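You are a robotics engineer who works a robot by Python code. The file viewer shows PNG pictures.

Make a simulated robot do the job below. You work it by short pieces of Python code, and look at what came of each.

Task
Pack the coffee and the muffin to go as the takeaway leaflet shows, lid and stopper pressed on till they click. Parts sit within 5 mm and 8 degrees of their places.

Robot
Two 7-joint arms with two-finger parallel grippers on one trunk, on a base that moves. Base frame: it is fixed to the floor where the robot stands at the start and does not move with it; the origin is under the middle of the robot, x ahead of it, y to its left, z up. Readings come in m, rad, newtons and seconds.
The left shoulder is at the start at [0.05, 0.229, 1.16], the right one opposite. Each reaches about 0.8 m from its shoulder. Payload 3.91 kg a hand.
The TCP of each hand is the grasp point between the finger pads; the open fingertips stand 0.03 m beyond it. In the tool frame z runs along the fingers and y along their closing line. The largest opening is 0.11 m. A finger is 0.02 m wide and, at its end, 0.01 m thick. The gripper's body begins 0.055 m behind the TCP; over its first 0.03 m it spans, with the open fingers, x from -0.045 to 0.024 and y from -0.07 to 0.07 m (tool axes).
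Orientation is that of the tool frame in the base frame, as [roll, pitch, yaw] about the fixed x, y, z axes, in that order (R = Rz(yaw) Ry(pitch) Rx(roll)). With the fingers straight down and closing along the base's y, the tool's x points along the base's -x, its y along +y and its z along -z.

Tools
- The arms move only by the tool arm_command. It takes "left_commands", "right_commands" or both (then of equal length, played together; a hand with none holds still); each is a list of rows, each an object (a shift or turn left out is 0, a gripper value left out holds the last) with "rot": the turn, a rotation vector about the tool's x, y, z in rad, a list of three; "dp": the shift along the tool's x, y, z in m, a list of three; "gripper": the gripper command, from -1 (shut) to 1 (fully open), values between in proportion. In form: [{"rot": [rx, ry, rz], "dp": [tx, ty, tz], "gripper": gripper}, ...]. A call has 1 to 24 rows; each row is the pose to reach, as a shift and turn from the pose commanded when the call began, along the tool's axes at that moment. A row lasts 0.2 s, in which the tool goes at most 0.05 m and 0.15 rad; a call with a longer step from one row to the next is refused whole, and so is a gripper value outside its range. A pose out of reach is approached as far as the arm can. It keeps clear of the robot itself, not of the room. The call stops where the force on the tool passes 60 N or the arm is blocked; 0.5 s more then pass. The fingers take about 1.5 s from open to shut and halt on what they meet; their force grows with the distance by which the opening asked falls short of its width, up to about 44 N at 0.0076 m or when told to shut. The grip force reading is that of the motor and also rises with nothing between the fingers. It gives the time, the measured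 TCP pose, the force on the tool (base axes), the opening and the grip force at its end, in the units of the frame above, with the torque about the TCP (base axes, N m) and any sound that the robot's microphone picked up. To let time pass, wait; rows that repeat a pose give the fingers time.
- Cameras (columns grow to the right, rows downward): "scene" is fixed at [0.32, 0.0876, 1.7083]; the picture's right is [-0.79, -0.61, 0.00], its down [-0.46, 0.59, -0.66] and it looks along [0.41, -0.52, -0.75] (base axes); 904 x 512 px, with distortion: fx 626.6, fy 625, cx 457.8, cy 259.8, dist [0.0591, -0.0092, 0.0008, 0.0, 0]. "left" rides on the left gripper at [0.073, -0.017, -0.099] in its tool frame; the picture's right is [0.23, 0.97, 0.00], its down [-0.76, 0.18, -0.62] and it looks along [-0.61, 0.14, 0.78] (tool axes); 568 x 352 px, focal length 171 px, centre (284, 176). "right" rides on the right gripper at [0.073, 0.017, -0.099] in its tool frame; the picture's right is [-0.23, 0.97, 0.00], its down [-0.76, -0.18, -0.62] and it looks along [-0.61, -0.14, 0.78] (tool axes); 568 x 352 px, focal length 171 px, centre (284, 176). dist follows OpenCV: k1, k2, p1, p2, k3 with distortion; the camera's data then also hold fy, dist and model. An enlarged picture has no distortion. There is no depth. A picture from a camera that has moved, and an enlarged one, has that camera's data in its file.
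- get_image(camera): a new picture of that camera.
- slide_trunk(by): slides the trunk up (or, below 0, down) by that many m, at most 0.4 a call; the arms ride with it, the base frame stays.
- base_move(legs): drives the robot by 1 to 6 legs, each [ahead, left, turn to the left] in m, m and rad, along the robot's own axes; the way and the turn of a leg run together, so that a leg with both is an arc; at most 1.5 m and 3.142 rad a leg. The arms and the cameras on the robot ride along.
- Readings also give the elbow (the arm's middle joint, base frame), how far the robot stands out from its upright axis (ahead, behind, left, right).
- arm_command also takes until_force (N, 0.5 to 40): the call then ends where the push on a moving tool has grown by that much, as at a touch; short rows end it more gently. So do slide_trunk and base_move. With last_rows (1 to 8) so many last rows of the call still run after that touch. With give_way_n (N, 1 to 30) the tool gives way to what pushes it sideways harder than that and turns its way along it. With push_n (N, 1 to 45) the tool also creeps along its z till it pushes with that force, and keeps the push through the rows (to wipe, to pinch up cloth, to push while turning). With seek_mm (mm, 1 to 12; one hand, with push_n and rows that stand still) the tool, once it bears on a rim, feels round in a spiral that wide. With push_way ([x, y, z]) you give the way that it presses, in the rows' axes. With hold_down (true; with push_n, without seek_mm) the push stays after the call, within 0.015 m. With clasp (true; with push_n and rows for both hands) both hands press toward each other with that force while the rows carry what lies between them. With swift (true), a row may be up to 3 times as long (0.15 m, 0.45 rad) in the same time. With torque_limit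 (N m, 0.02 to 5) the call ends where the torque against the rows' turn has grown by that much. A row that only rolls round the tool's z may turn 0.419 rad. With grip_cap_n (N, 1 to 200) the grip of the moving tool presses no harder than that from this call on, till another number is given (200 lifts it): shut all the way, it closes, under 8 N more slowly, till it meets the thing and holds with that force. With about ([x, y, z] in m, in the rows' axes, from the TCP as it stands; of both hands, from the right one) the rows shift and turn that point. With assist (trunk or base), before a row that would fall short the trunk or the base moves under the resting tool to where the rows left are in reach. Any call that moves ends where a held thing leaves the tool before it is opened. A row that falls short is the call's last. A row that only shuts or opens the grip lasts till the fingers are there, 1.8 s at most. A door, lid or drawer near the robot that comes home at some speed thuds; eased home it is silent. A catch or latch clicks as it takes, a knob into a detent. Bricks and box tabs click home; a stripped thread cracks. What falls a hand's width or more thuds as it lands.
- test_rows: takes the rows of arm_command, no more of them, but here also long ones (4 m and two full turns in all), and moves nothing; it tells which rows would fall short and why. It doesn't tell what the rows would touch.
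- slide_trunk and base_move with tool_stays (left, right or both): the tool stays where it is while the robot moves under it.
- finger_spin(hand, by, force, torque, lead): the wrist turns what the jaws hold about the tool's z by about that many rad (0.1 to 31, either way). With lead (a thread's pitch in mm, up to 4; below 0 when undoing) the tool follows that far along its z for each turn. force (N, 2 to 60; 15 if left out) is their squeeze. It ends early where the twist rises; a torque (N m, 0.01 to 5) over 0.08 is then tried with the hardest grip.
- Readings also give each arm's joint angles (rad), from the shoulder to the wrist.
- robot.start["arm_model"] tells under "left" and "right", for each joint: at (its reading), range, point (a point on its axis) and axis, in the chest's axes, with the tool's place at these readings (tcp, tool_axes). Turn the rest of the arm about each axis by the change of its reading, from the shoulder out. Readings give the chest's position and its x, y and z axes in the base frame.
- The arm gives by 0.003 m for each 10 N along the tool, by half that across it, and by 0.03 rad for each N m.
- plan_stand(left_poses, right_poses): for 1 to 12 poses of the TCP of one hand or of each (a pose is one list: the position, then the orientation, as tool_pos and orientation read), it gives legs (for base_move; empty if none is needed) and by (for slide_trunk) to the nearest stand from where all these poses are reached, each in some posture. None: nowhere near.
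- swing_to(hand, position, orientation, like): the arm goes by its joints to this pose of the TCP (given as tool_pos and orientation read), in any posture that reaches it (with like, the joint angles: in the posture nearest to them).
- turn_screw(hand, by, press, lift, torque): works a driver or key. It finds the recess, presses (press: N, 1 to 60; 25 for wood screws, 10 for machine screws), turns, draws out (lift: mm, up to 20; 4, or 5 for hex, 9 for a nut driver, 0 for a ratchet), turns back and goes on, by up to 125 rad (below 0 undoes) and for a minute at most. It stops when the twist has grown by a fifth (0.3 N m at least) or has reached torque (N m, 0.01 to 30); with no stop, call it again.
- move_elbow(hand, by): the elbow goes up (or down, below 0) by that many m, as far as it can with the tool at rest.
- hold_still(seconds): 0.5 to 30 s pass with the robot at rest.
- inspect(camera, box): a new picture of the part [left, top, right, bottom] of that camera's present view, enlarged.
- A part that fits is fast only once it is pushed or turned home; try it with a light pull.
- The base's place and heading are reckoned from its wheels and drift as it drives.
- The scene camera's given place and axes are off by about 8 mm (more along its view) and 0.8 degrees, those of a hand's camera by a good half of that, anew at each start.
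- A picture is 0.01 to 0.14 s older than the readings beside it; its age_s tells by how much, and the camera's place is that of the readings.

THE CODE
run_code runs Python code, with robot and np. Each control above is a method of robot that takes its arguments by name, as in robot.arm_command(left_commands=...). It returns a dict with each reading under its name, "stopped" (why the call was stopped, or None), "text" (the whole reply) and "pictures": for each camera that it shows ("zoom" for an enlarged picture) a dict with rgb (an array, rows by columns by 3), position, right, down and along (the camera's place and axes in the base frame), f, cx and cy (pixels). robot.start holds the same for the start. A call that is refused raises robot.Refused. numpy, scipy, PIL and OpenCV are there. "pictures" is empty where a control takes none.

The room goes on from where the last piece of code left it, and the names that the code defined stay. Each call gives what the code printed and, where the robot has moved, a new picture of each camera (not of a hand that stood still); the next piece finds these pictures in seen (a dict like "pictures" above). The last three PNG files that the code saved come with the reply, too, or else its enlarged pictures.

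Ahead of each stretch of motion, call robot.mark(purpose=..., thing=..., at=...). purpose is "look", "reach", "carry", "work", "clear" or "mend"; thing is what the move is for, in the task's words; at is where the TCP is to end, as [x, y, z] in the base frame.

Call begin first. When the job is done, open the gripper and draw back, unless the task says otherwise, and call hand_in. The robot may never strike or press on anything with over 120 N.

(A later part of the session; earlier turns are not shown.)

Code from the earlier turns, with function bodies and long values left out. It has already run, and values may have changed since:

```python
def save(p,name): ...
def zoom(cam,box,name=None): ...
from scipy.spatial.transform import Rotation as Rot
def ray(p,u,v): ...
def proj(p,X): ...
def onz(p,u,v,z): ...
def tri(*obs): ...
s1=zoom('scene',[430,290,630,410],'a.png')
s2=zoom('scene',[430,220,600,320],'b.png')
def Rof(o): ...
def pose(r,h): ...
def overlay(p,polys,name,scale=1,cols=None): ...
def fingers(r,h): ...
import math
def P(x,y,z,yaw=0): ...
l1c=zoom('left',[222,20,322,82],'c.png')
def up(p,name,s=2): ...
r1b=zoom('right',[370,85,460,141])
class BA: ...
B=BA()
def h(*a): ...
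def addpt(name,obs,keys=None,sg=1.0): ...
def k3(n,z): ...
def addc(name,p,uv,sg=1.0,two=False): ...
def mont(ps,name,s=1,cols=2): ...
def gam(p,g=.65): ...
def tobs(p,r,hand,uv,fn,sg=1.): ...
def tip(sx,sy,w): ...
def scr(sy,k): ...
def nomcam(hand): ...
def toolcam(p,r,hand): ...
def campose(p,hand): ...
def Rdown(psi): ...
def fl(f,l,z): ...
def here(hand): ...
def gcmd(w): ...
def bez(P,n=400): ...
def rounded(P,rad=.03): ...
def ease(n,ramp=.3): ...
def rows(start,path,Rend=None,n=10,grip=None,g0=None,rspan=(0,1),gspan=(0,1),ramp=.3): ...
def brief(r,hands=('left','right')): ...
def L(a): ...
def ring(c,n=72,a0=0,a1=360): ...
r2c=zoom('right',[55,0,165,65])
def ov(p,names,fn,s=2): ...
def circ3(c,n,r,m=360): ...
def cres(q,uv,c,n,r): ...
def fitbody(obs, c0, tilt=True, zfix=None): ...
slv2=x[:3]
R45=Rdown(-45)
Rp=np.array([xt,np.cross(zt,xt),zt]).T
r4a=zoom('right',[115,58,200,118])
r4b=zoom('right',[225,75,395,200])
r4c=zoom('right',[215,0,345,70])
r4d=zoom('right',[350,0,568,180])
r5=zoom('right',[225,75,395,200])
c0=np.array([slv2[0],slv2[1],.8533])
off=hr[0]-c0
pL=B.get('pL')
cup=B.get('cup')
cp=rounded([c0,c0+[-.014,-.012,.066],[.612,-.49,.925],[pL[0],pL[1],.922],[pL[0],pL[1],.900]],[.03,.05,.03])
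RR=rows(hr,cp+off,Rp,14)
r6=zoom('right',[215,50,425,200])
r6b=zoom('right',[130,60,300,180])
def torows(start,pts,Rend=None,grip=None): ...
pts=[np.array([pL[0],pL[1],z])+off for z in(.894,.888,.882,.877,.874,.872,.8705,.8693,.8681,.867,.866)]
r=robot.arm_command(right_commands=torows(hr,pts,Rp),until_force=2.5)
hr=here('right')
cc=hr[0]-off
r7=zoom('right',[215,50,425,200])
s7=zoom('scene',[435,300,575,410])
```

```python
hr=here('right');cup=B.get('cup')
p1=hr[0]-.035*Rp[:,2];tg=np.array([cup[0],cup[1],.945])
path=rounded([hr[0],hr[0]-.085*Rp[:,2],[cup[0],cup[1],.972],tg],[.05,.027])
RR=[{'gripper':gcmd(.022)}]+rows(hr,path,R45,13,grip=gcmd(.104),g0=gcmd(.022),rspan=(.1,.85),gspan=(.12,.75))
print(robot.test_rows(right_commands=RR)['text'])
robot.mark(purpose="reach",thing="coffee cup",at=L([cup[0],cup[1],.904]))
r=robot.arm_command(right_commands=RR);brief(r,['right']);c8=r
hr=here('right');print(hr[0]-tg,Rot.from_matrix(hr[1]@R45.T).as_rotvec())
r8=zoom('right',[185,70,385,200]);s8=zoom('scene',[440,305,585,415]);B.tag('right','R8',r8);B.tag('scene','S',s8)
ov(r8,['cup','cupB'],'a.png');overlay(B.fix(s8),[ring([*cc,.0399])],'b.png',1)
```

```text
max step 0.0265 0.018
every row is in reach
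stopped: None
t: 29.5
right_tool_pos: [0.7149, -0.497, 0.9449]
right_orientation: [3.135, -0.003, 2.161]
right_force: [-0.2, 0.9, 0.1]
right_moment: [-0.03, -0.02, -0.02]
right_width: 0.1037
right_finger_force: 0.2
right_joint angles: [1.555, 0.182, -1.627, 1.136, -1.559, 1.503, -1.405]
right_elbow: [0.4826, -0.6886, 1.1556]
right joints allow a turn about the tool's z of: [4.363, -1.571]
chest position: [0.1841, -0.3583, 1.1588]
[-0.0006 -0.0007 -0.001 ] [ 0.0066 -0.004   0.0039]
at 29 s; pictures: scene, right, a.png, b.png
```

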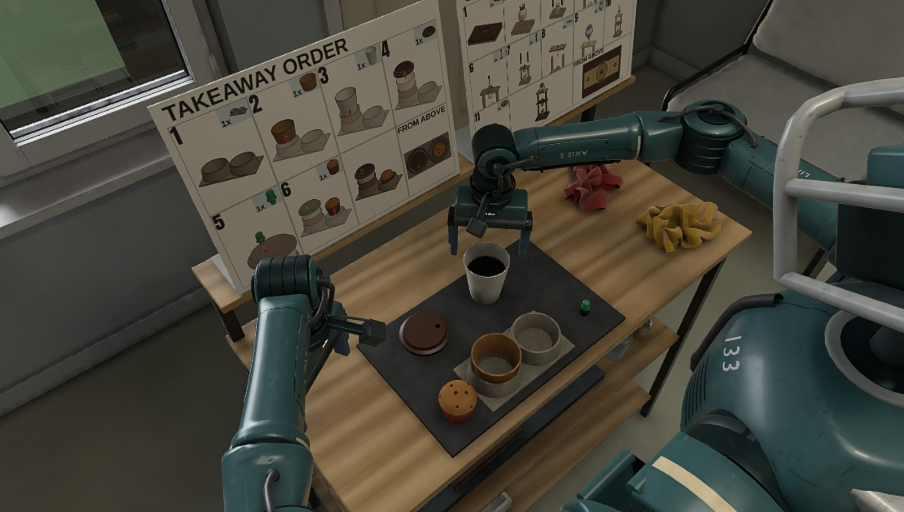

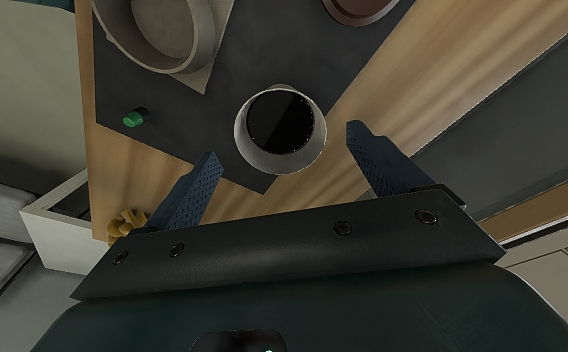

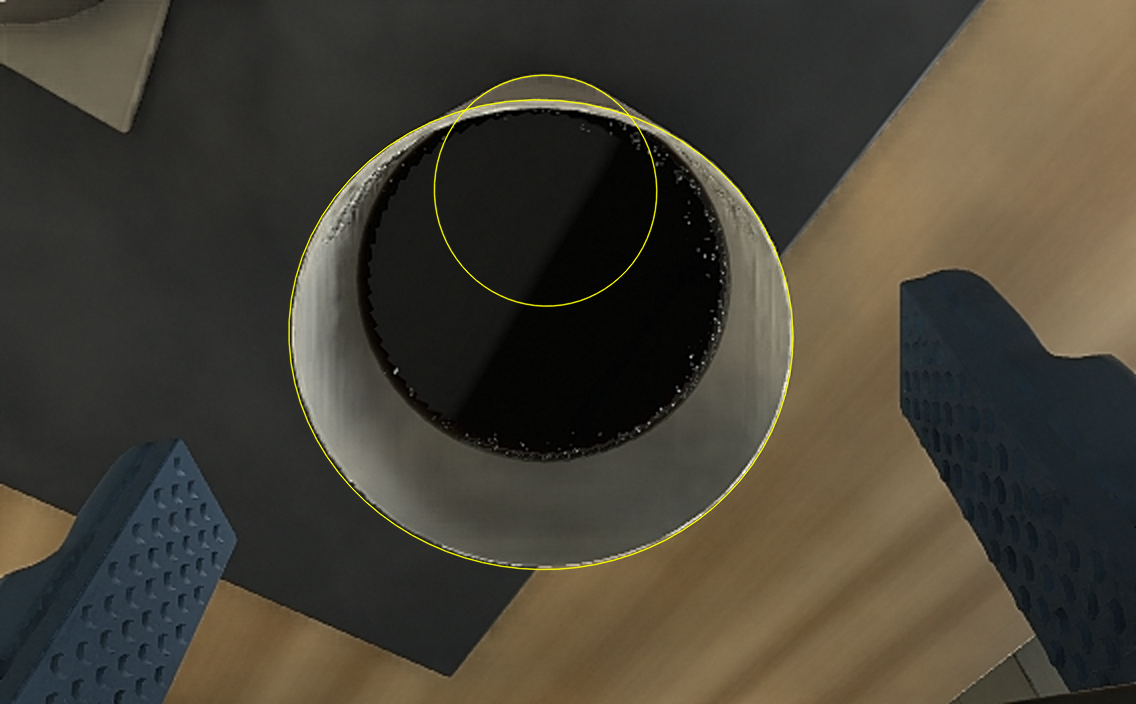

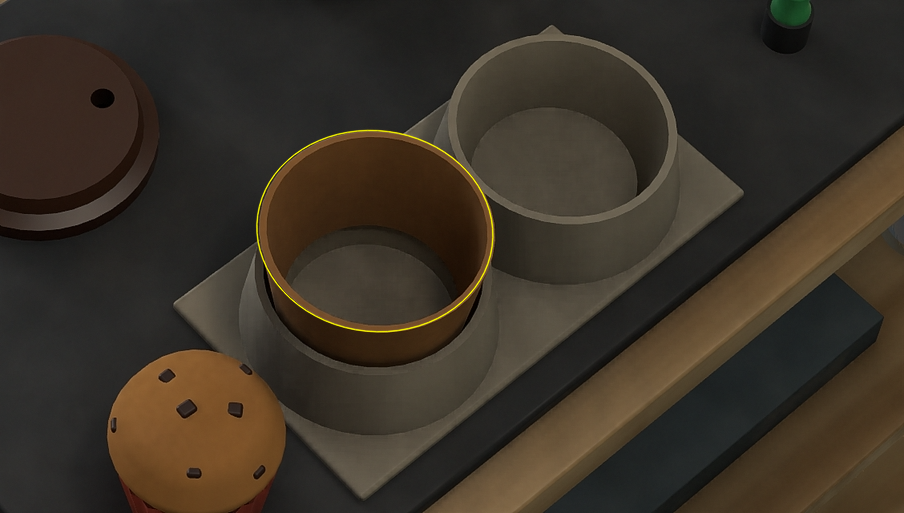

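```python
r8b=zoom('right',[80,0,250,140]);B.tag('right','R8',r8b)
hr=here('right');tg=np.array([cup[0],cup[1],.904])
RR=rows(hr,[hr[0],tg],R45,5,grip=gcmd(.09),g0=gcmd(.104),gspan=(.3,1))
RR.append({**RR[-1],'gripper':gcmd(.0775)})
r=robot.arm_command(right_commands=RR,grip_cap_n=15);brief(r,['right'])
hr=here('right');print(hr[0]-tg,Rot.from_matrix(hr[1]@R45.T).as_rotvec())
r9=zoom('right',[185,70,385,210]);B.tag('right','R9',r9)
ov(r9,['cup','cupB'],'a.png')
```

```text
max step 0.0102 0.002
stopped: None
t: 31.8
right_tool_pos: [0.7165, -0.4971, 0.905]
right_orientation: [-3.139, 0.004, 2.151]
right_force: [0.9, 0.2, 0.4]
right_moment: [0.0, -0.05, 0.0]
right_width: 0.0802
right_finger_force: 13.1
right_joint angles: [1.492, 0.159, -1.66, 1.098, -1.597, 1.449, -1.405]
right_elbow: [0.4859, -0.6813, 1.1324]
right joints allow a turn about the tool's z of: [4.363, -1.571]
chest position: [0.1841, -0.3584, 1.1588]
[0.0003 0.0001 0.0001] [-0.0047  0.0008 -0.0039]
at 32 s; pictures: scene, right, a.png
```

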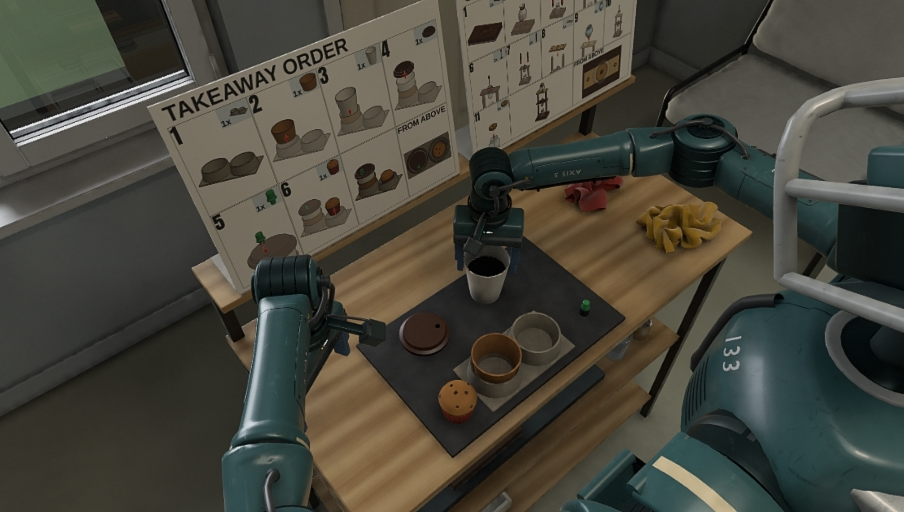

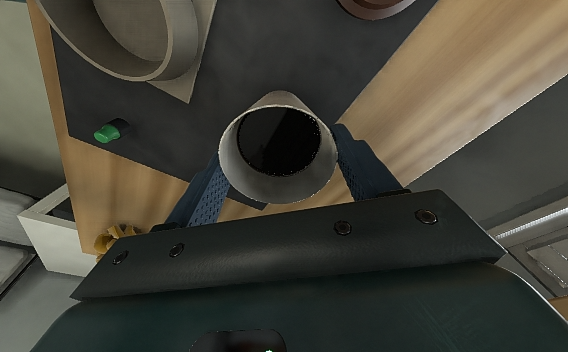

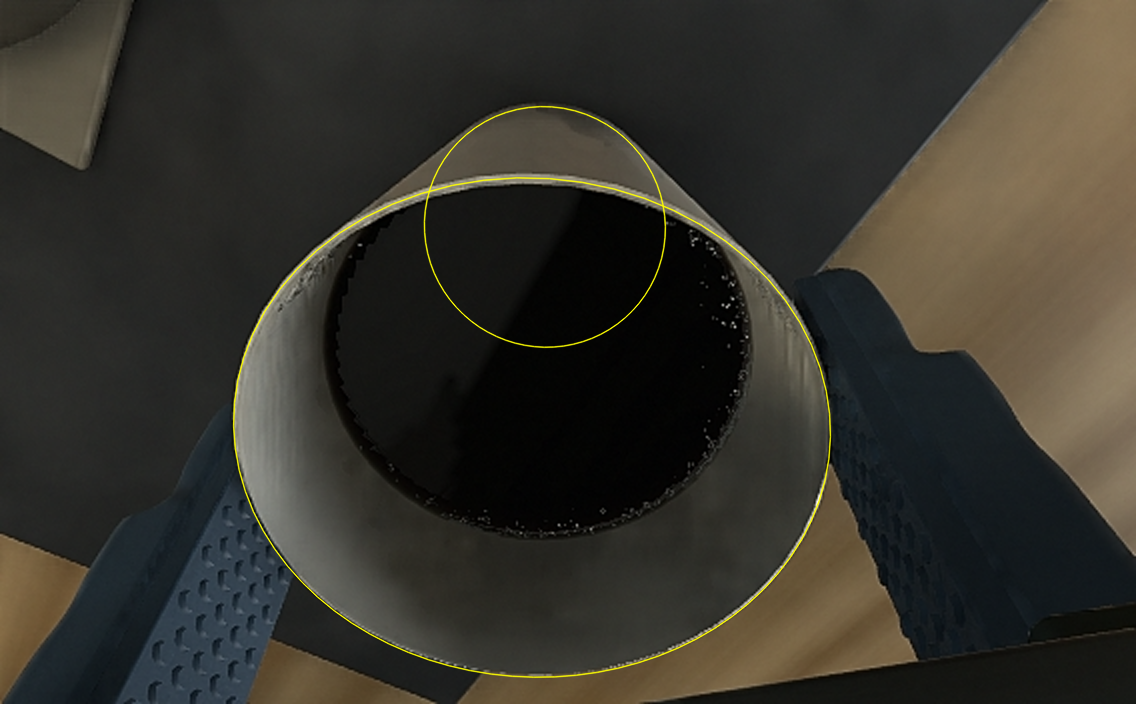

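```python
x=fitbody([(s8,[(371,131),(258,226),(493,236),(380,332)],0,.0399),(s8,[(371,137),(266,226),(486,236),(380,325)],0,.0373)],cc,tilt=False,zfix=.869);slv3=x[:3]
hr=here('right');offc=hr[0]-cup[:3]
robot.mark(purpose="carry",thing="coffee cup",at=L([slv3[0],slv3[1],.909]))
tg=hr[0]+[0,0,.02]
r=robot.arm_command(right_commands=rows(hr,[hr[0],tg],None,4));brief(r,['right'])
hr=here('right')
r10=zoom('right',[185,70,385,210]);B.tag('right','R10',r10);c_=hr[0]-offc
overlay(B.fix(r10),[ring([*c_,.04]),ring([*c_[:2],c_[2]-.093,.027])],'a.png',2)
```

```text
centre [ 0.6015 -0.3676  0.869 ] tilt deg [ 0. -0.] sd [0.0002 0.0002 0.0001 0.     0.    ] rms 0.32
max step 0.0064 0.0
stopped: None
t: 32.9
right_tool_pos: [0.7156, -0.4971, 0.9252]
right_orientation: [-3.139, 0.004, 2.151]
right_force: [-0.6, -0.2, -1.0]
right_moment: [-0.01, -0.03, 0.0]
right_width: 0.0801
right_finger_force: 12.4
right_joint angles: [1.525, 0.166, -1.644, 1.114, -1.58, 1.484, -1.4]
right_elbow: [0.484, -0.683, 1.1432]
right joints allow a turn about the tool's z of: [4.363, -1.571]
chest position: [0.1843, -0.3584, 1.1588]
at 33 s; pictures: scene, right, a.png
```

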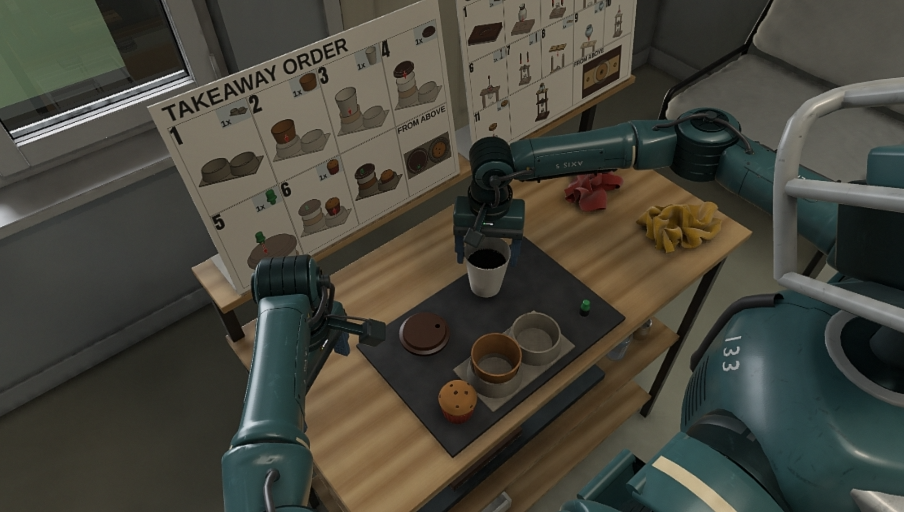

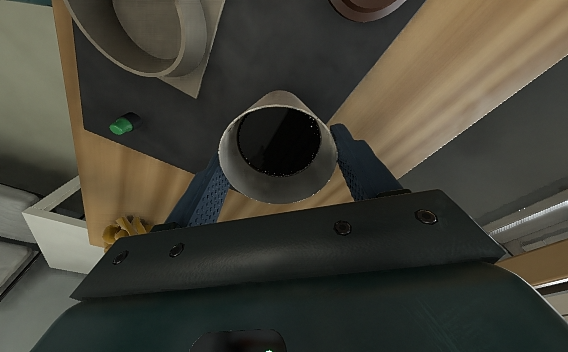

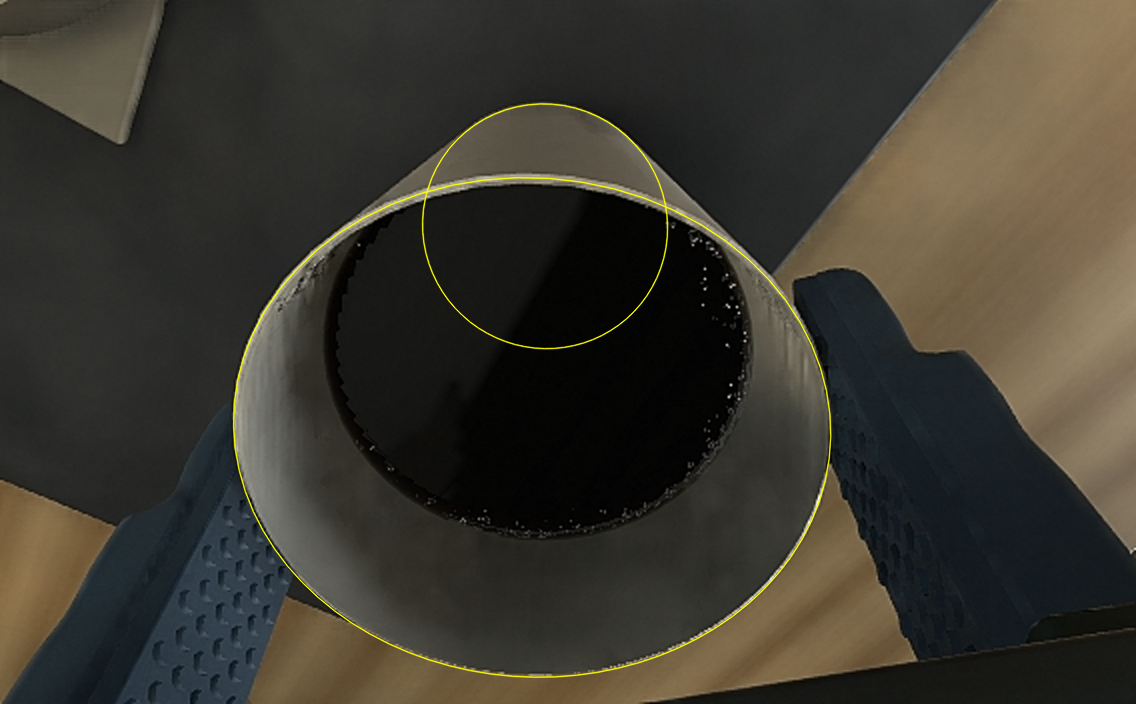

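```python
hr=here('right');c_=hr[0]-offc
cp=rounded([c_,[c_[0]-.008,c_[1]+.008,.985],[slv3[0],slv3[1],.985],[slv3[0],slv3[1],.938]],[.04,.025])
RR=rows(hr,cp+offc,R45,17,ramp=.35)
print(robot.test_rows(right_commands=RR)['text'])
r=robot.arm_command(right_commands=RR);brief(r,['right'])
hr=here('right');c_=hr[0]-offc;print(c_-slv3,Rot.from_matrix(hr[1]@R45.T).as_rotvec())
r11=zoom('right',[185,60,385,210]);s9=zoom('scene',[435,290,585,415]);B.tag('right','R11',r11);B.tag('scene','S',s9)
rs=[ring([*c_,.04]),ring([*slv3,.0399])]
overlay(B.fix(r11),rs,'a.png',2);overlay(B.fix(s9),rs,'b.png',1)
```

```text
max step 0.0199 0.001
every row is in reach
stopped: None
t: 36.6
right_tool_pos: [0.5999, -0.3671, 0.9433]
right_orientation: [3.138, -0.003, 2.161]
right_force: [-0.7, -0.5, -1.7]
right_moment: [0.03, 0.01, -0.02]
right_width: 0.0801
right_finger_force: 12.4
right_joint angles: [1.559, 0.044, -1.637, 1.513, -1.578, 1.497, -0.888]
right_elbow: [0.4939, -0.6481, 1.1535]
right joints allow a turn about the tool's z of: [3.84, -2.094]
chest position: [0.1842, -0.3583, 1.1588]
[-0.0009  0.0007  0.0705] [ 0.0058 -0.0004  0.0038]
at 37 s; pictures: scene, right, a.png, b.png
```

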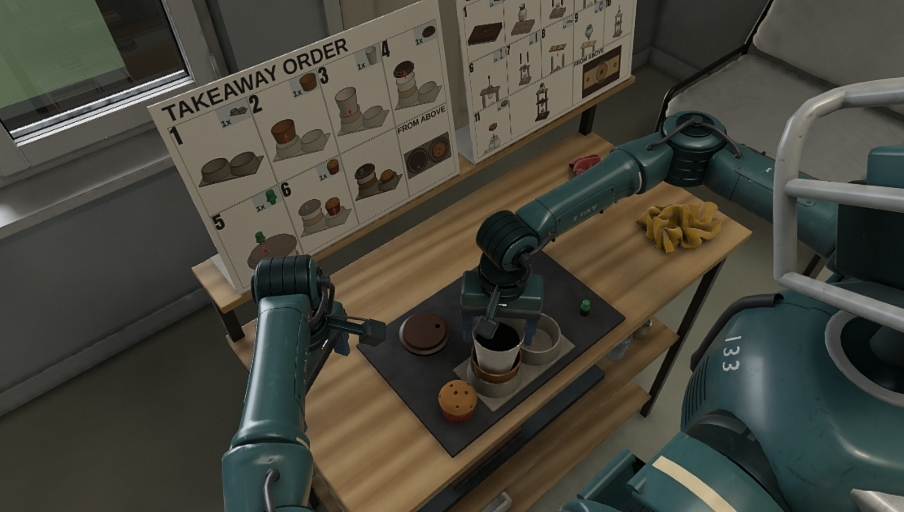

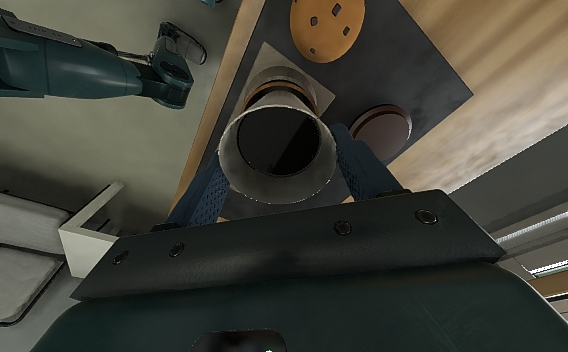

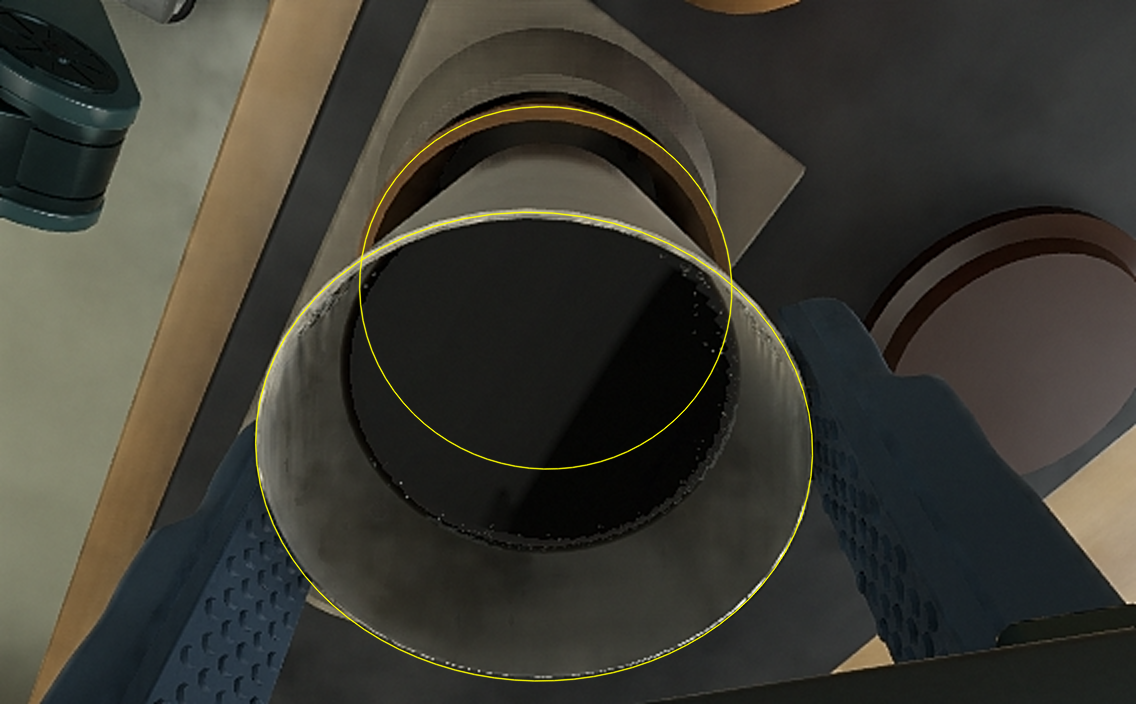

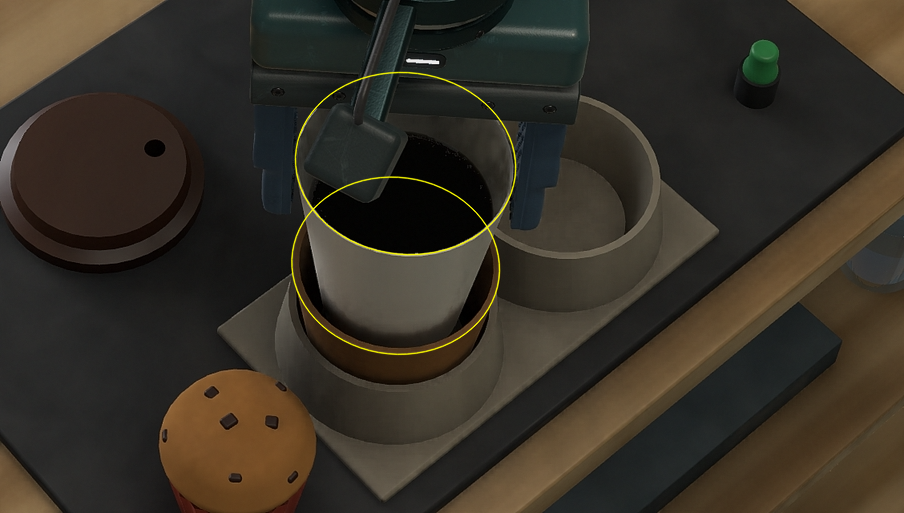

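```python
r11b=zoom('right',[275,0,385,72]);r11c=zoom('right',[335,90,435,170]);B.tag('right','R11',r11b,r11c)
hr=here('right')
pts=[np.array([slv3[0]-.0005,slv3[1]+.0005,z])+offc for z in(.934,.928,.922,.916,.911,.908,.906,.9045,.9033,.9021,.901,.900)]
r=robot.arm_command(right_commands=torows(hr,pts,None),until_force=3.5);brief(r,['right'])
hr=here('right');c_=hr[0]-offc;print(c_,Rot.from_matrix(hr[1]@R45.T).as_rotvec())
r12=zoom('right',[185,60,385,210]);s9=zoom('scene',[435,290,585,415]);B.tag('right','R12',r12);B.tag('scene','S',s9)
rs=[ring([*c_,.04]),ring([*slv3,.0399])]
overlay(B.fix(r12),rs,'a.png',2);overlay(B.fix(s9),rs,'b.png',1)
```

```text
stopped: stopped in row 10 (right hand): the force on the tool changed by as much as was asked; the commanded pose now lies on the row's line, as far along as the tool got
t: 39.4
right_tool_pos: [0.6005, -0.3674, 0.9091]
right_orientation: [3.14, -0.002, 2.161]
right_force: [0.2, 0.0, 1.2]
right_moment: [-0.05, 0.03, 0.0]
right_width: 0.0801
right_finger_force: 12.3
right_joint angles: [1.504, 0.037, -1.684, 1.494, -1.628, 1.447, -0.894]
right_elbow: [0.492, -0.6436, 1.1362]
right joints allow a turn about the tool's z of: [3.84, -2.094]
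chest position: [0.1841, -0.3583, 1.1587]
stopped in row 10 (right hand): the force on the tool changed by as much as was asked; the commanded pose now lies on the row's line, as far along as the tool got
[ 0.6007 -0.3669  0.9048] [0.0027 0.     0.0036]
at 39 s; pictures: scene, right, a.png, b.png
```

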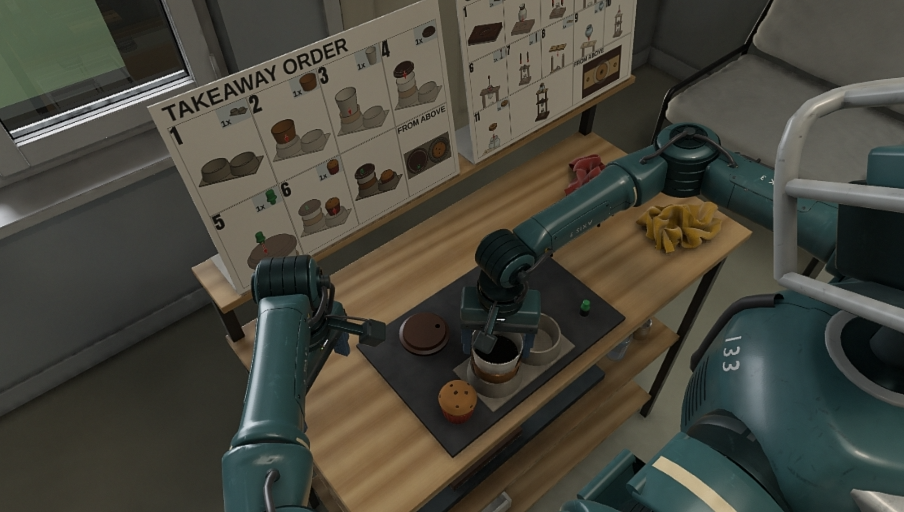

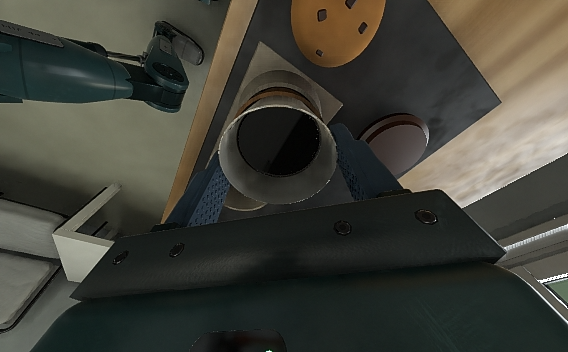

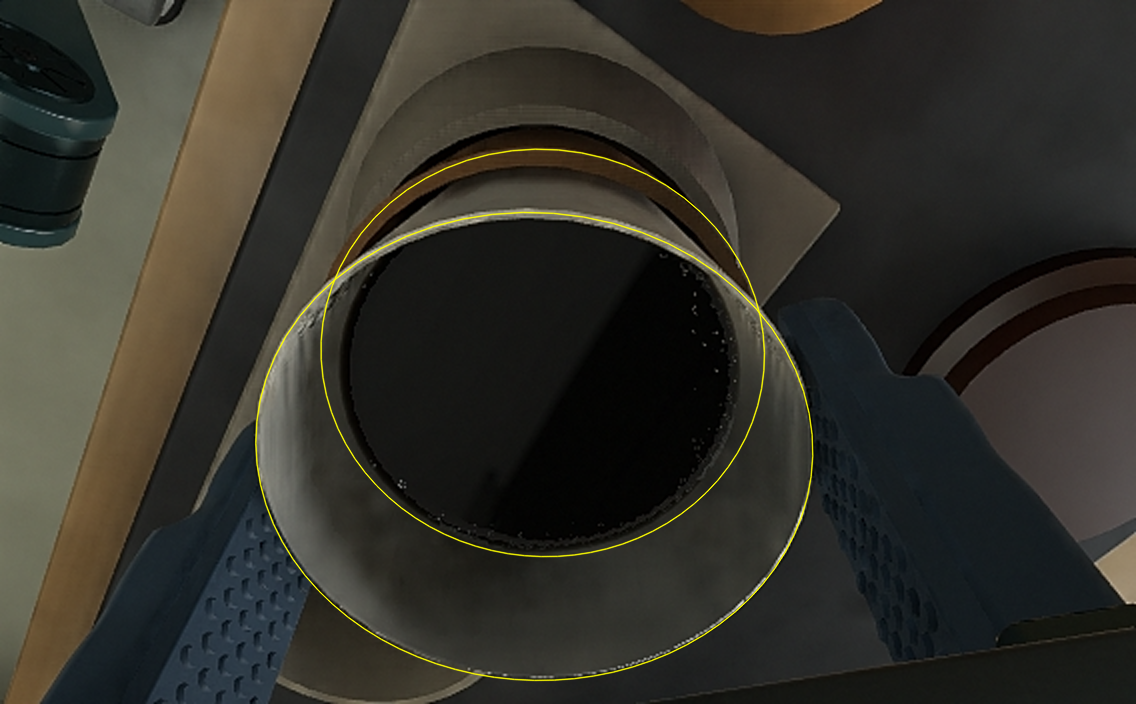

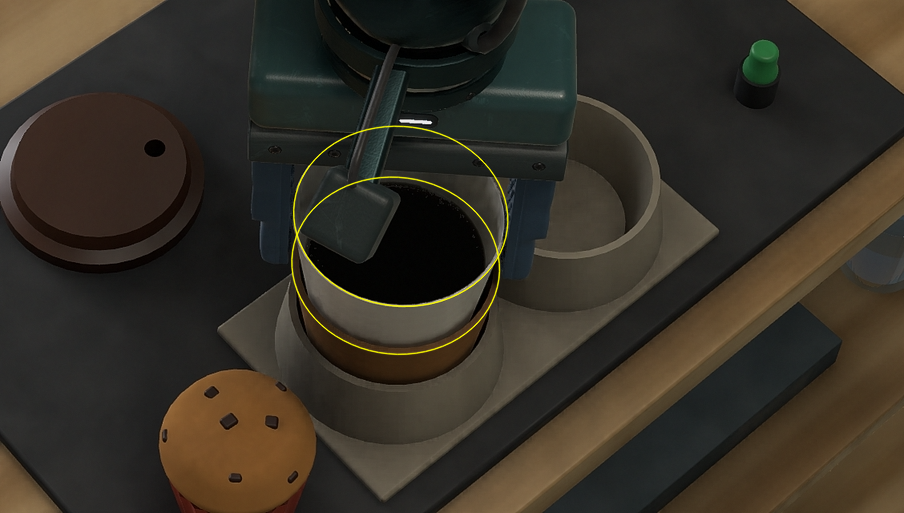

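```python
cup2=c_.copy()
q=B.fix(s8);tz=B.v['trayz']
T={k:onz(q,*uv,tz) for k,uv in dict(FR=(743,192),BR=(551,25),BL=(173,304),FL=(363,497)).items()};print(T)
ax=T['FL']+T['BL']-T['FR']-T['BR'];trayaz=math.degrees(math.atan2(ax[1],ax[0]));print('tray axis',trayaz)
lid=B.get('lidT');hole=B.get('hole');haz=math.degrees(math.atan2(*(hole-lid[:3])[1::-1]));print('hole az',haz,'turn',trayaz+90-360-haz)
stop=B.get('stop')
hr=here('right');hl=here('left')
tr=np.array([stop[0],stop[1],.89]);tl=np.array([lid[0],lid[1],.885])
pr=rounded([hr[0],[hr[0][0],hr[0][1],.968],[tr[0],tr[1],.96],tr],[.025,.07])
RR=[{'gripper':gcmd(.098)}]+rows(hr,pr,R45,12,grip=gcmd(.036),g0=gcmd(.098),gspan=(.3,.95))
LL=[{}]*3+rows(hl,bez([hl[0],[tl[0],tl[1]+.02,.98],tl]),Rdown(60),10)
LL=[{'dp':[0,0,0],**a} for a in LL]
print(robot.test_rows(left_commands=LL,right_commands=RR)['text'])
robot.mark(purpose="reach",thing="lid",at=L([lid[0],lid[1],.8365]))
r=robot.arm_command(left_commands=LL,right_commands=RR);brief(r);c13=r
hr=here('right');hl=here('left');print(hr[0]-tr,hl[0]-tl,Rot.from_matrix(hl[1]@Rdown(60).T).as_rotvec())
l13=zoom('left',[205,70,365,180]);r13=zoom('right',[235,90,330,150]);B.tag('left','L13',l13);B.tag('right','R13',r13)
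ov(gam(l13,.75),['lidT','lidM','hole'],'a.png');ov(gam(r13,.75),['stop'],'b.png')
```

```text
{'FR': array([ 0.5247, -0.4951,  0.81  ]), 'BR': array([ 0.6218, -0.5151,  0.81  ]), 'BL': array([ 0.6596, -0.3298,  0.81  ]), 'FL': array([ 0.5625, -0.3106,  0.81  ])}
tray axis 78.43496527212521
hole az -122.60463429239822 turn -68.96040043547656
max step 0.0321 0.0
max step 0.0349 0.067
every row is in reach
stopped: None
t: 42.6
left_tool_pos: [0.7441, -0.3551, 0.8874]
left_orientation: [3.141, 0.001, -2.295]
left_force: [0.6, 0.0, 0.5]
left_moment: [0.01, 0.01, -0.02]
left_width: 0.1098
left_finger_force: 0.0
left_joint angles: [1.627, 0.351, -1.951, 1.255, -1.403, 1.248, -1.229]
left_elbow: [0.5859, -0.1174, 1.1711]
right_tool_pos: [0.5509, -0.5688, 0.8902]
right_orientation: [3.14, 0.002, 2.153]
right_force: [0.7, 0.0, -0.4]
right_moment: [-0.01, -0.01, 0.0]
right_width: 0.0682
right_finger_force: 0.1
right_joint angles: [1.461, 0.696, -1.709, 1.965, -1.733, 1.412, -1.066]
right_elbow: [0.3912, -0.8222, 1.1289]
left joints allow a turn about the tool's z of: [1.745, -4.363]
right joints allow a turn about the tool's z of: [4.014, -1.92]
chest position: [0.184, -0.3585, 1.1603]
[ 0.0006 -0.0015 -0.0002] [0.0007 0.0018 0.0005] [ 0.     -0.0012 -0.0003]
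at 43 s; pictures: scene, right, left, a.png, b.png
```

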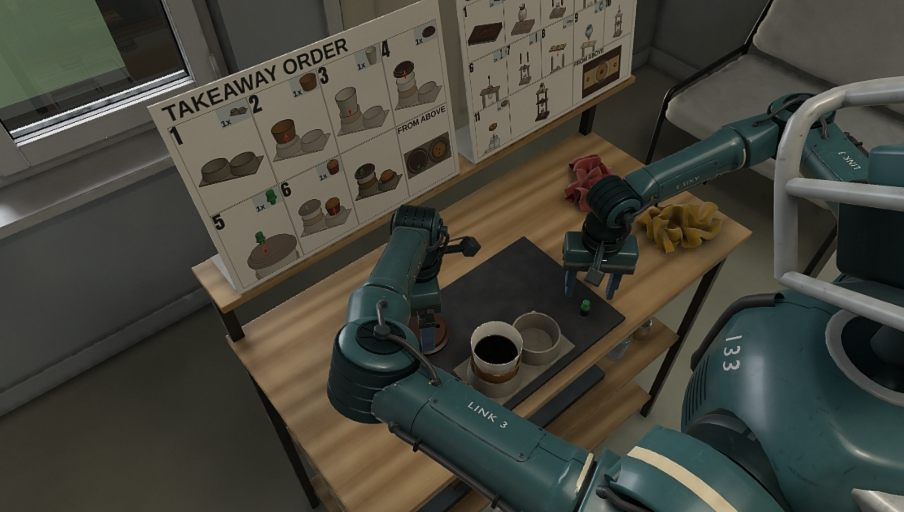

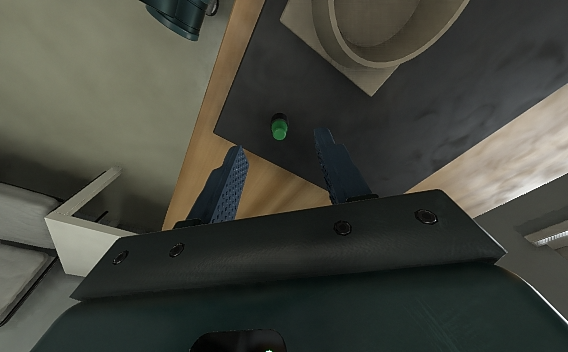

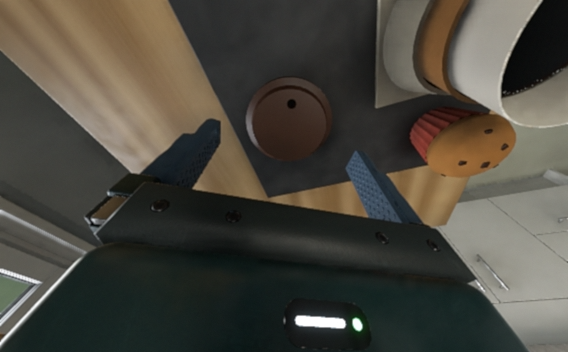

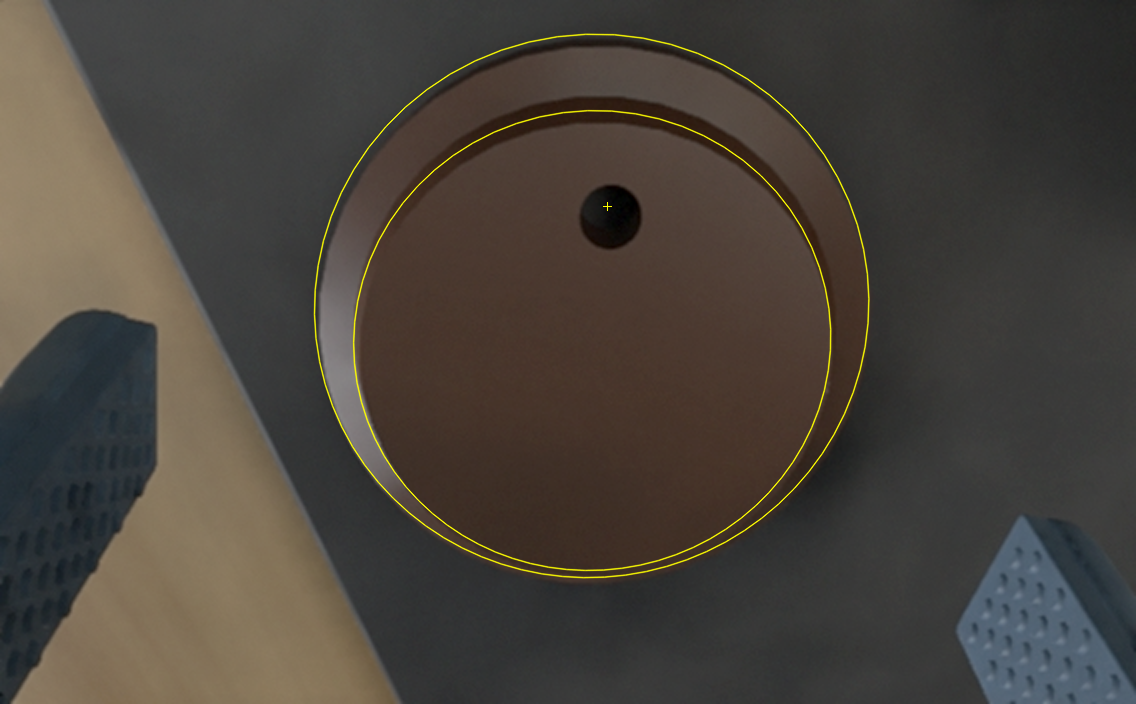

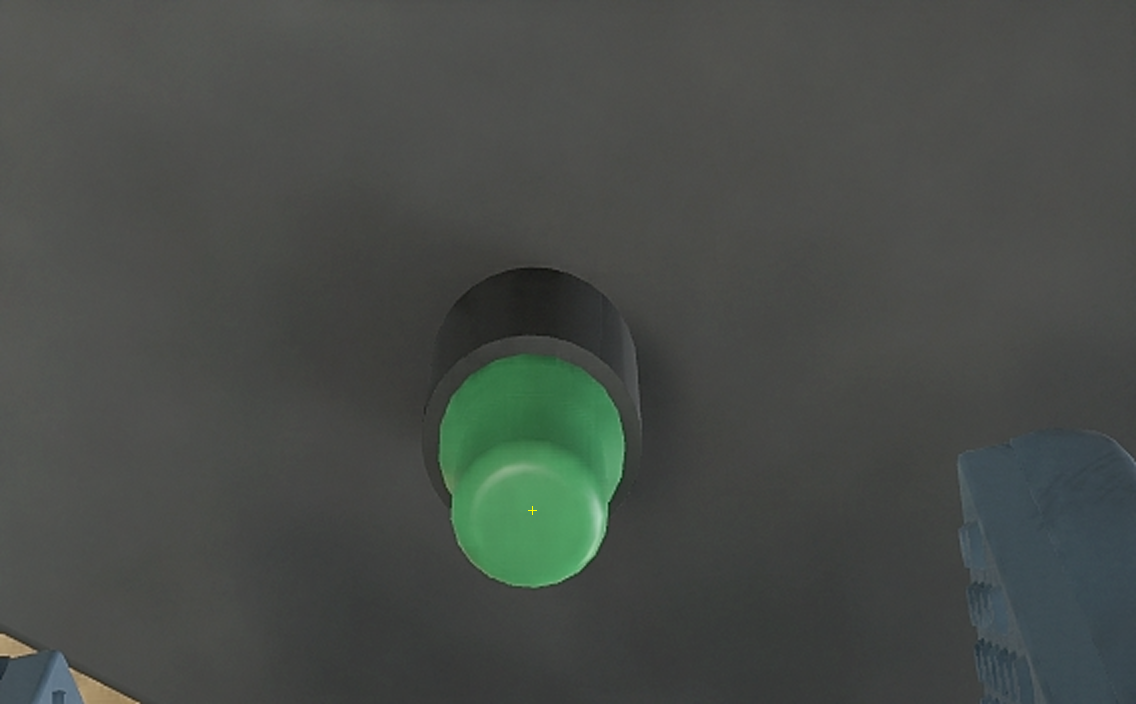

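```python
l13b=zoom('left',[370,0,568,135]);l13c=zoom('left',[400,95,530,190]);s10=zoom('scene',[450,305,585,405]);r13b=zoom('right',[275,0,480,105])
B.tag('left','L13',l13b,l13c);B.tag('scene','S',s10);B.tag('right','R13',r13b)
rs=[ring([*cup2,.04]),ring([*slv3,.0399])]
overlay(B.fix(l13b),rs,'a.png',2);overlay(B.fix(s10),rs,'b.png',1);up(l13c,'c.png')
```

```text
at 44 s; pictures: a.png, b.png, c.png
```

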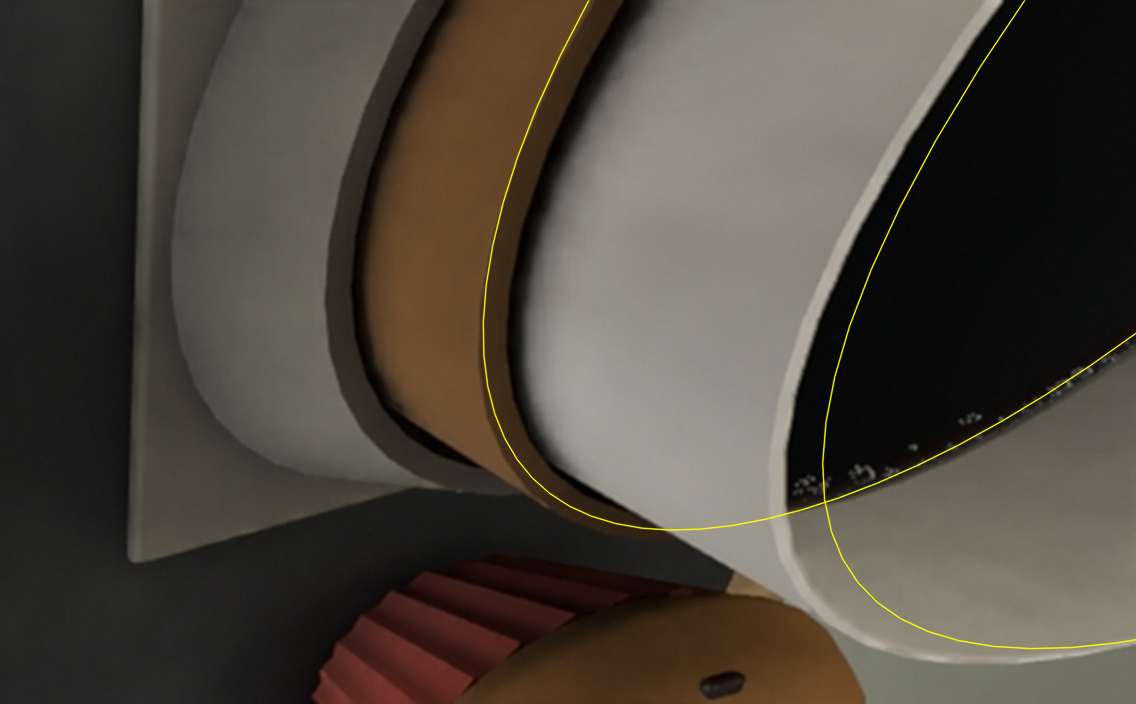

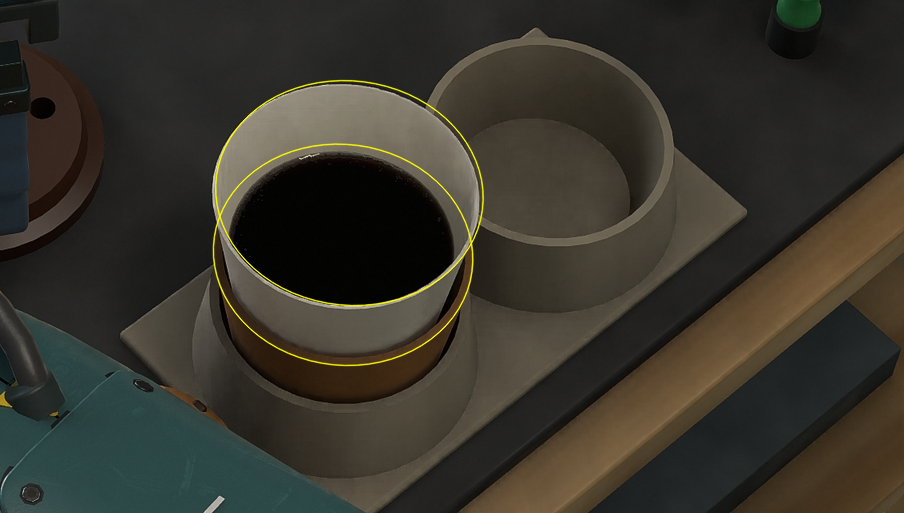

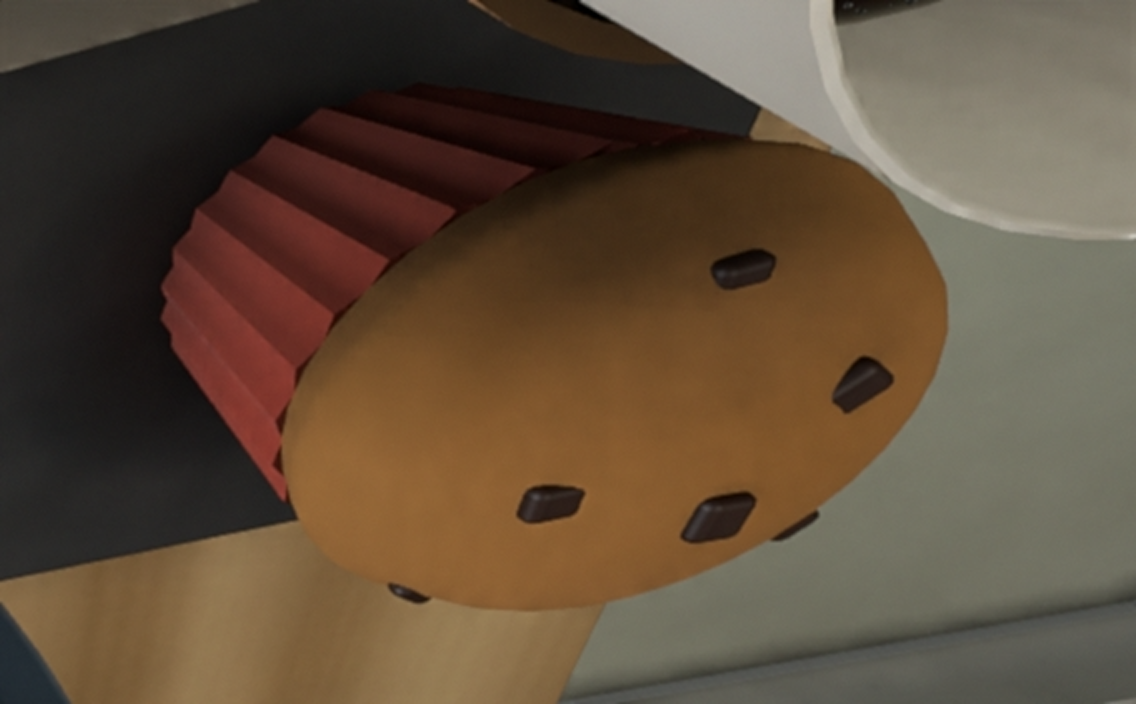

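```python
addc('lidT',l13,[(597,122),(360,350),(831,345)],two=1)
addc('lidM',l13,[(597,45),(320,315),(869,310),(590,582)],two=1)
addc('lidN',l13,[(597,96)],two=1)
addpt('hole',[(l13,h(610.5,217)),(r6,h(883,460)),(r7,h(957,528))],sg=.7)
addc('lidT',r6,[(1030,271),(1102,325),(905,521),(839,465)],two=1);addc('lidT',r7,[(908,525),(1000,591)],two=1);addc('lidB',r7,[(842,495),(1095,274)],two=1)
addc('pL',r6,[(545,94),(322,320)],two=1);addc('pLi',r6,[(545,114),(334,320)],two=1);addc('pLb',r6,[(604,250),(470,398),(490,136)],two=1)
addpt('tFR',[(r6,h(75,620))],sg=1.3)
addc('cup',r8,[(540,99),(291,335),(793,340),(545,568)],two=1)
addc('cup',r4d,[(625,560),(750,661),(700,315),(900,63),(1050,551)],1.5,two=1)
for n,uv in dict(A=(864,385),B=(720,519),C=(745,270),D=(552,505)).items(): addpt('chip'+n,[(l13c,h(*uv))],sg=2.5)
B.circle('cup2',[*cup2,.04],['cup2.x','cup2.y','cup2.z','cup.r'])
addc('cup2',s10,[(343,84),(213,188),(480,200),(352,309)]);addc('cup2',l13b,[(769,470),(830,262),(982,5),(990,664),(800,596)],1.5,two=1)
# stopper: stand top, stand bottom, collar, top face
B.pts=[o for o in B.pts if o[1]!='stop']
B.circle('stT',[0,0,.820,.009],['stop.x','stop.y','stT.z','stT.r']);B.circle('stB',[0,0,0,0],['stop.x','stop.y','matz','stT.r'])
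B.circle('stC',[0,0,.822,.0075],['stop.x','stop.y','stC.z','stC.r']);B.circle('stH',[0,0,.836,.006],['stop.x','stop.y','stH.z','stH.r'])
addc('stT',r13,[(532,335),(423,430),(641,438)],1.5,two=1);addc('stB',r13,[(535,267)],1.5,two=1);addc('stC',r13,[(530,354),(440,440),(625,445)],1.5,two=1);addc('stH',r13,[(451,512),(608,514),(530,587)],1.5,two=1)
addc('stT',r4a,[(500,190),(744,420),(660,266)],2,two=1);addc('stB',r4a,[(620,160),(838,360)],2,two=1);addc('stC',r4a,[(503,222),(714,415),(605,518)],2,two=1);addc('stH',r4a,[(314,372),(500,540),(370,484)],2,two=1)
addc('stT',r2c,[(864,245)],2,two=1);addc('stB',r2c,[(987,255)],2,two=1);addc('stC',r2c,[(668,40),(847,235),(795,300)],2,two=1);addc('stH',r2c,[(511,98),(555,44)],2,two=1)
addpt('stop',[(r13,h(529,522)),(r4a,h(437,422)),(r2c,h(592,155)),(r1b,h(510,475)),(s1,(692,50)),(s2,(816,419)),(l1c,h(397,564))],sg=2)
print(B.solve());B.cams();B.show(['cup','cup2','lidT','lidM','lidB','hole','stop','stT','stC','stH'])
print({k:(round(B.v[k],4),round(B.sd[k],4)) for k in('fa','fb','fc','sx','sz')})
for vw in('L1','R1','L2','R2','R4','R6','R7','R8','R13','L13'): print(vw,np.array([B.v[f'{vw}_{i}'] for i in range(6)]))
for lab,r_ in B.res(B.v,True):
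    if np.abs(r_).max()>2: print(lab,r_)
```

```text
69.1449935310149
scene [-0.0034 -0.0029 -0.0054 -0.0089 -0.0023 -0.0041] [0.0021 0.0024 0.0017 0.002  0.0021 0.0018]
left [-0.0039  0.0023  0.0037 -0.0048 -0.0041 -0.0035] [0.0002 0.001  0.0013 0.0014 0.001  0.0009]
right [ 0.0035  0.0008  0.0093 -0.0006  0.0036  0.    ] [0.0002 0.001  0.0013 0.0014 0.001  0.0009]
drift [-0.0035, 0.0029, -0.0009]
cup [ 0.7155 -0.4964  0.8994  0.04  ] +- [0.0003 0.0003 0.0016 0.0001]
cup2 [ 0.6011 -0.366   0.9029  0.04  ] +- [0.0004 0.0004 0.0016 0.0001]
lidT [ 0.7422 -0.3558  0.8233  0.0361] +- [0.0004 0.0003 0.0016 0.0001]
lidM [ 0.7422 -0.3558  0.8141  0.0436] +- [0.0004 0.0003 0.0017 0.0001]
lidB [ 0.7422 -0.3558  0.8068  0.0433] +- [0.0004 0.0003 0.0017 0.0003]
hole [ 0.7292 -0.3761  0.8233] +- [0.0004 0.0003 0.0016]
stop [ 0.5497 -0.5683  0.8383] +- [0.0003 0.0003 0.0017]
stT [ 0.5497 -0.5683  0.8235  0.009 ] +- [0.0003 0.0003 0.0017 0.0001]
stC [ 0.5497 -0.5683  0.8238  0.0077] +- [0.0003 0.0003 0.0017 0.0001]
stH [ 0.5497 -0.5683  0.8369  0.006 ] +- [0.0003 0.0003 0.0017 0.0001]
{'fa': (0.0099, np.float64(0.0001)), 'fb': (0.0011, np.float64(0.0002)), 'fc': (0.0298, np.float64(0.0015)), 'sx': (0.0232, np.float64(0.0003)), 'sz': (-0.0645, np.float64(0.0016))}
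L1 [ 0.0002 -0.     -0.0001  0.0003  0.0003  0.0001]
R1 [ 0.0005  0.0003  0.     -0.0002  0.0007  0.0006]
L2 [ 0.0002  0.0001  0.0001 -0.0002  0.0002  0.    ]
R2 [-0.0002  0.0002  0.0006 -0.0002 -0.0004  0.0003]
R4 [ 0.0003  0.0003  0.0003 -0.0002  0.0003 -0.0002]
R6 [ 0.0005 -0.0003 -0.0005  0.0005  0.0007  0.0001]
R7 [-0.0003 -0.0002  0.0002  0.0002 -0.0004 -0.0002]
R8 [-0.0003  0.0002 -0.0001 -0.0001 -0.0002 -0.    ]
R13 [-0.0001 -0.0004 -0.0001  0.0003 -0.0001 -0.    ]
L13 [-0.     -0.0004 -0.0007  0.0001  0.0001 -0.0004]
('S', 'lidT') [ 1.1639  2.1533  0.2986 -0.0256]
('R1', 'pLb') [ 0.4723 -2.2939]
('S', 'cof') [ 0.7225 -3.3979  0.2158]
at 44 s; pictures: none, as the robot has not moved
```

```python
lid=B.get('lidT');hole=B.get('hole');cup2=B.get('cup2')[:3]
hl=here('left');tg=np.array([lid[0],lid[1],.838]);R60=Rdown(60)
LL=rows(hl,[hl[0],tg],R60,6,grip=gcmd(.097),g0=1,gspan=(0,.8))
LL.append({**LL[-1],'gripper':gcmd(.083)})
r=robot.arm_command(left_commands=LL,grip_cap_n=200);brief(r,['left'])
hl=here('left');print(hl[0]-tg,Rot.from_matrix(hl[1]@R60.T).as_rotvec())
l14=zoom('left',[185,95,385,225]);B.tag('left','L14',l14)
ov(gam(l14,.75),['lidT','lidM','hole'],'a.png')
```

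```text
max step 0.0102 0.0
stopped: None
t: 46.6
left_tool_pos: [0.7424, -0.3583, 0.8383]
left_orientation: [3.141, 0.0, -2.295]
left_force: [-0.3, 0.5, -0.7]
left_moment: [-0.03, -0.01, -0.02]
left_width: 0.0859
left_finger_force: 17.1
left_joint angles: [1.55, 0.312, -1.997, 1.194, -1.424, 1.162, -1.239]
left_elbow: [0.587, -0.1267, 1.1462]
left joints allow a turn about the tool's z of: [1.745, -4.363]
chest position: [0.184, -0.3586, 1.1604]
[ 0.001  -0.0019 -0.0014] [-0.0006 -0.0017 -0.0017]
at 47 s; pictures: scene, right, left, a.png
```

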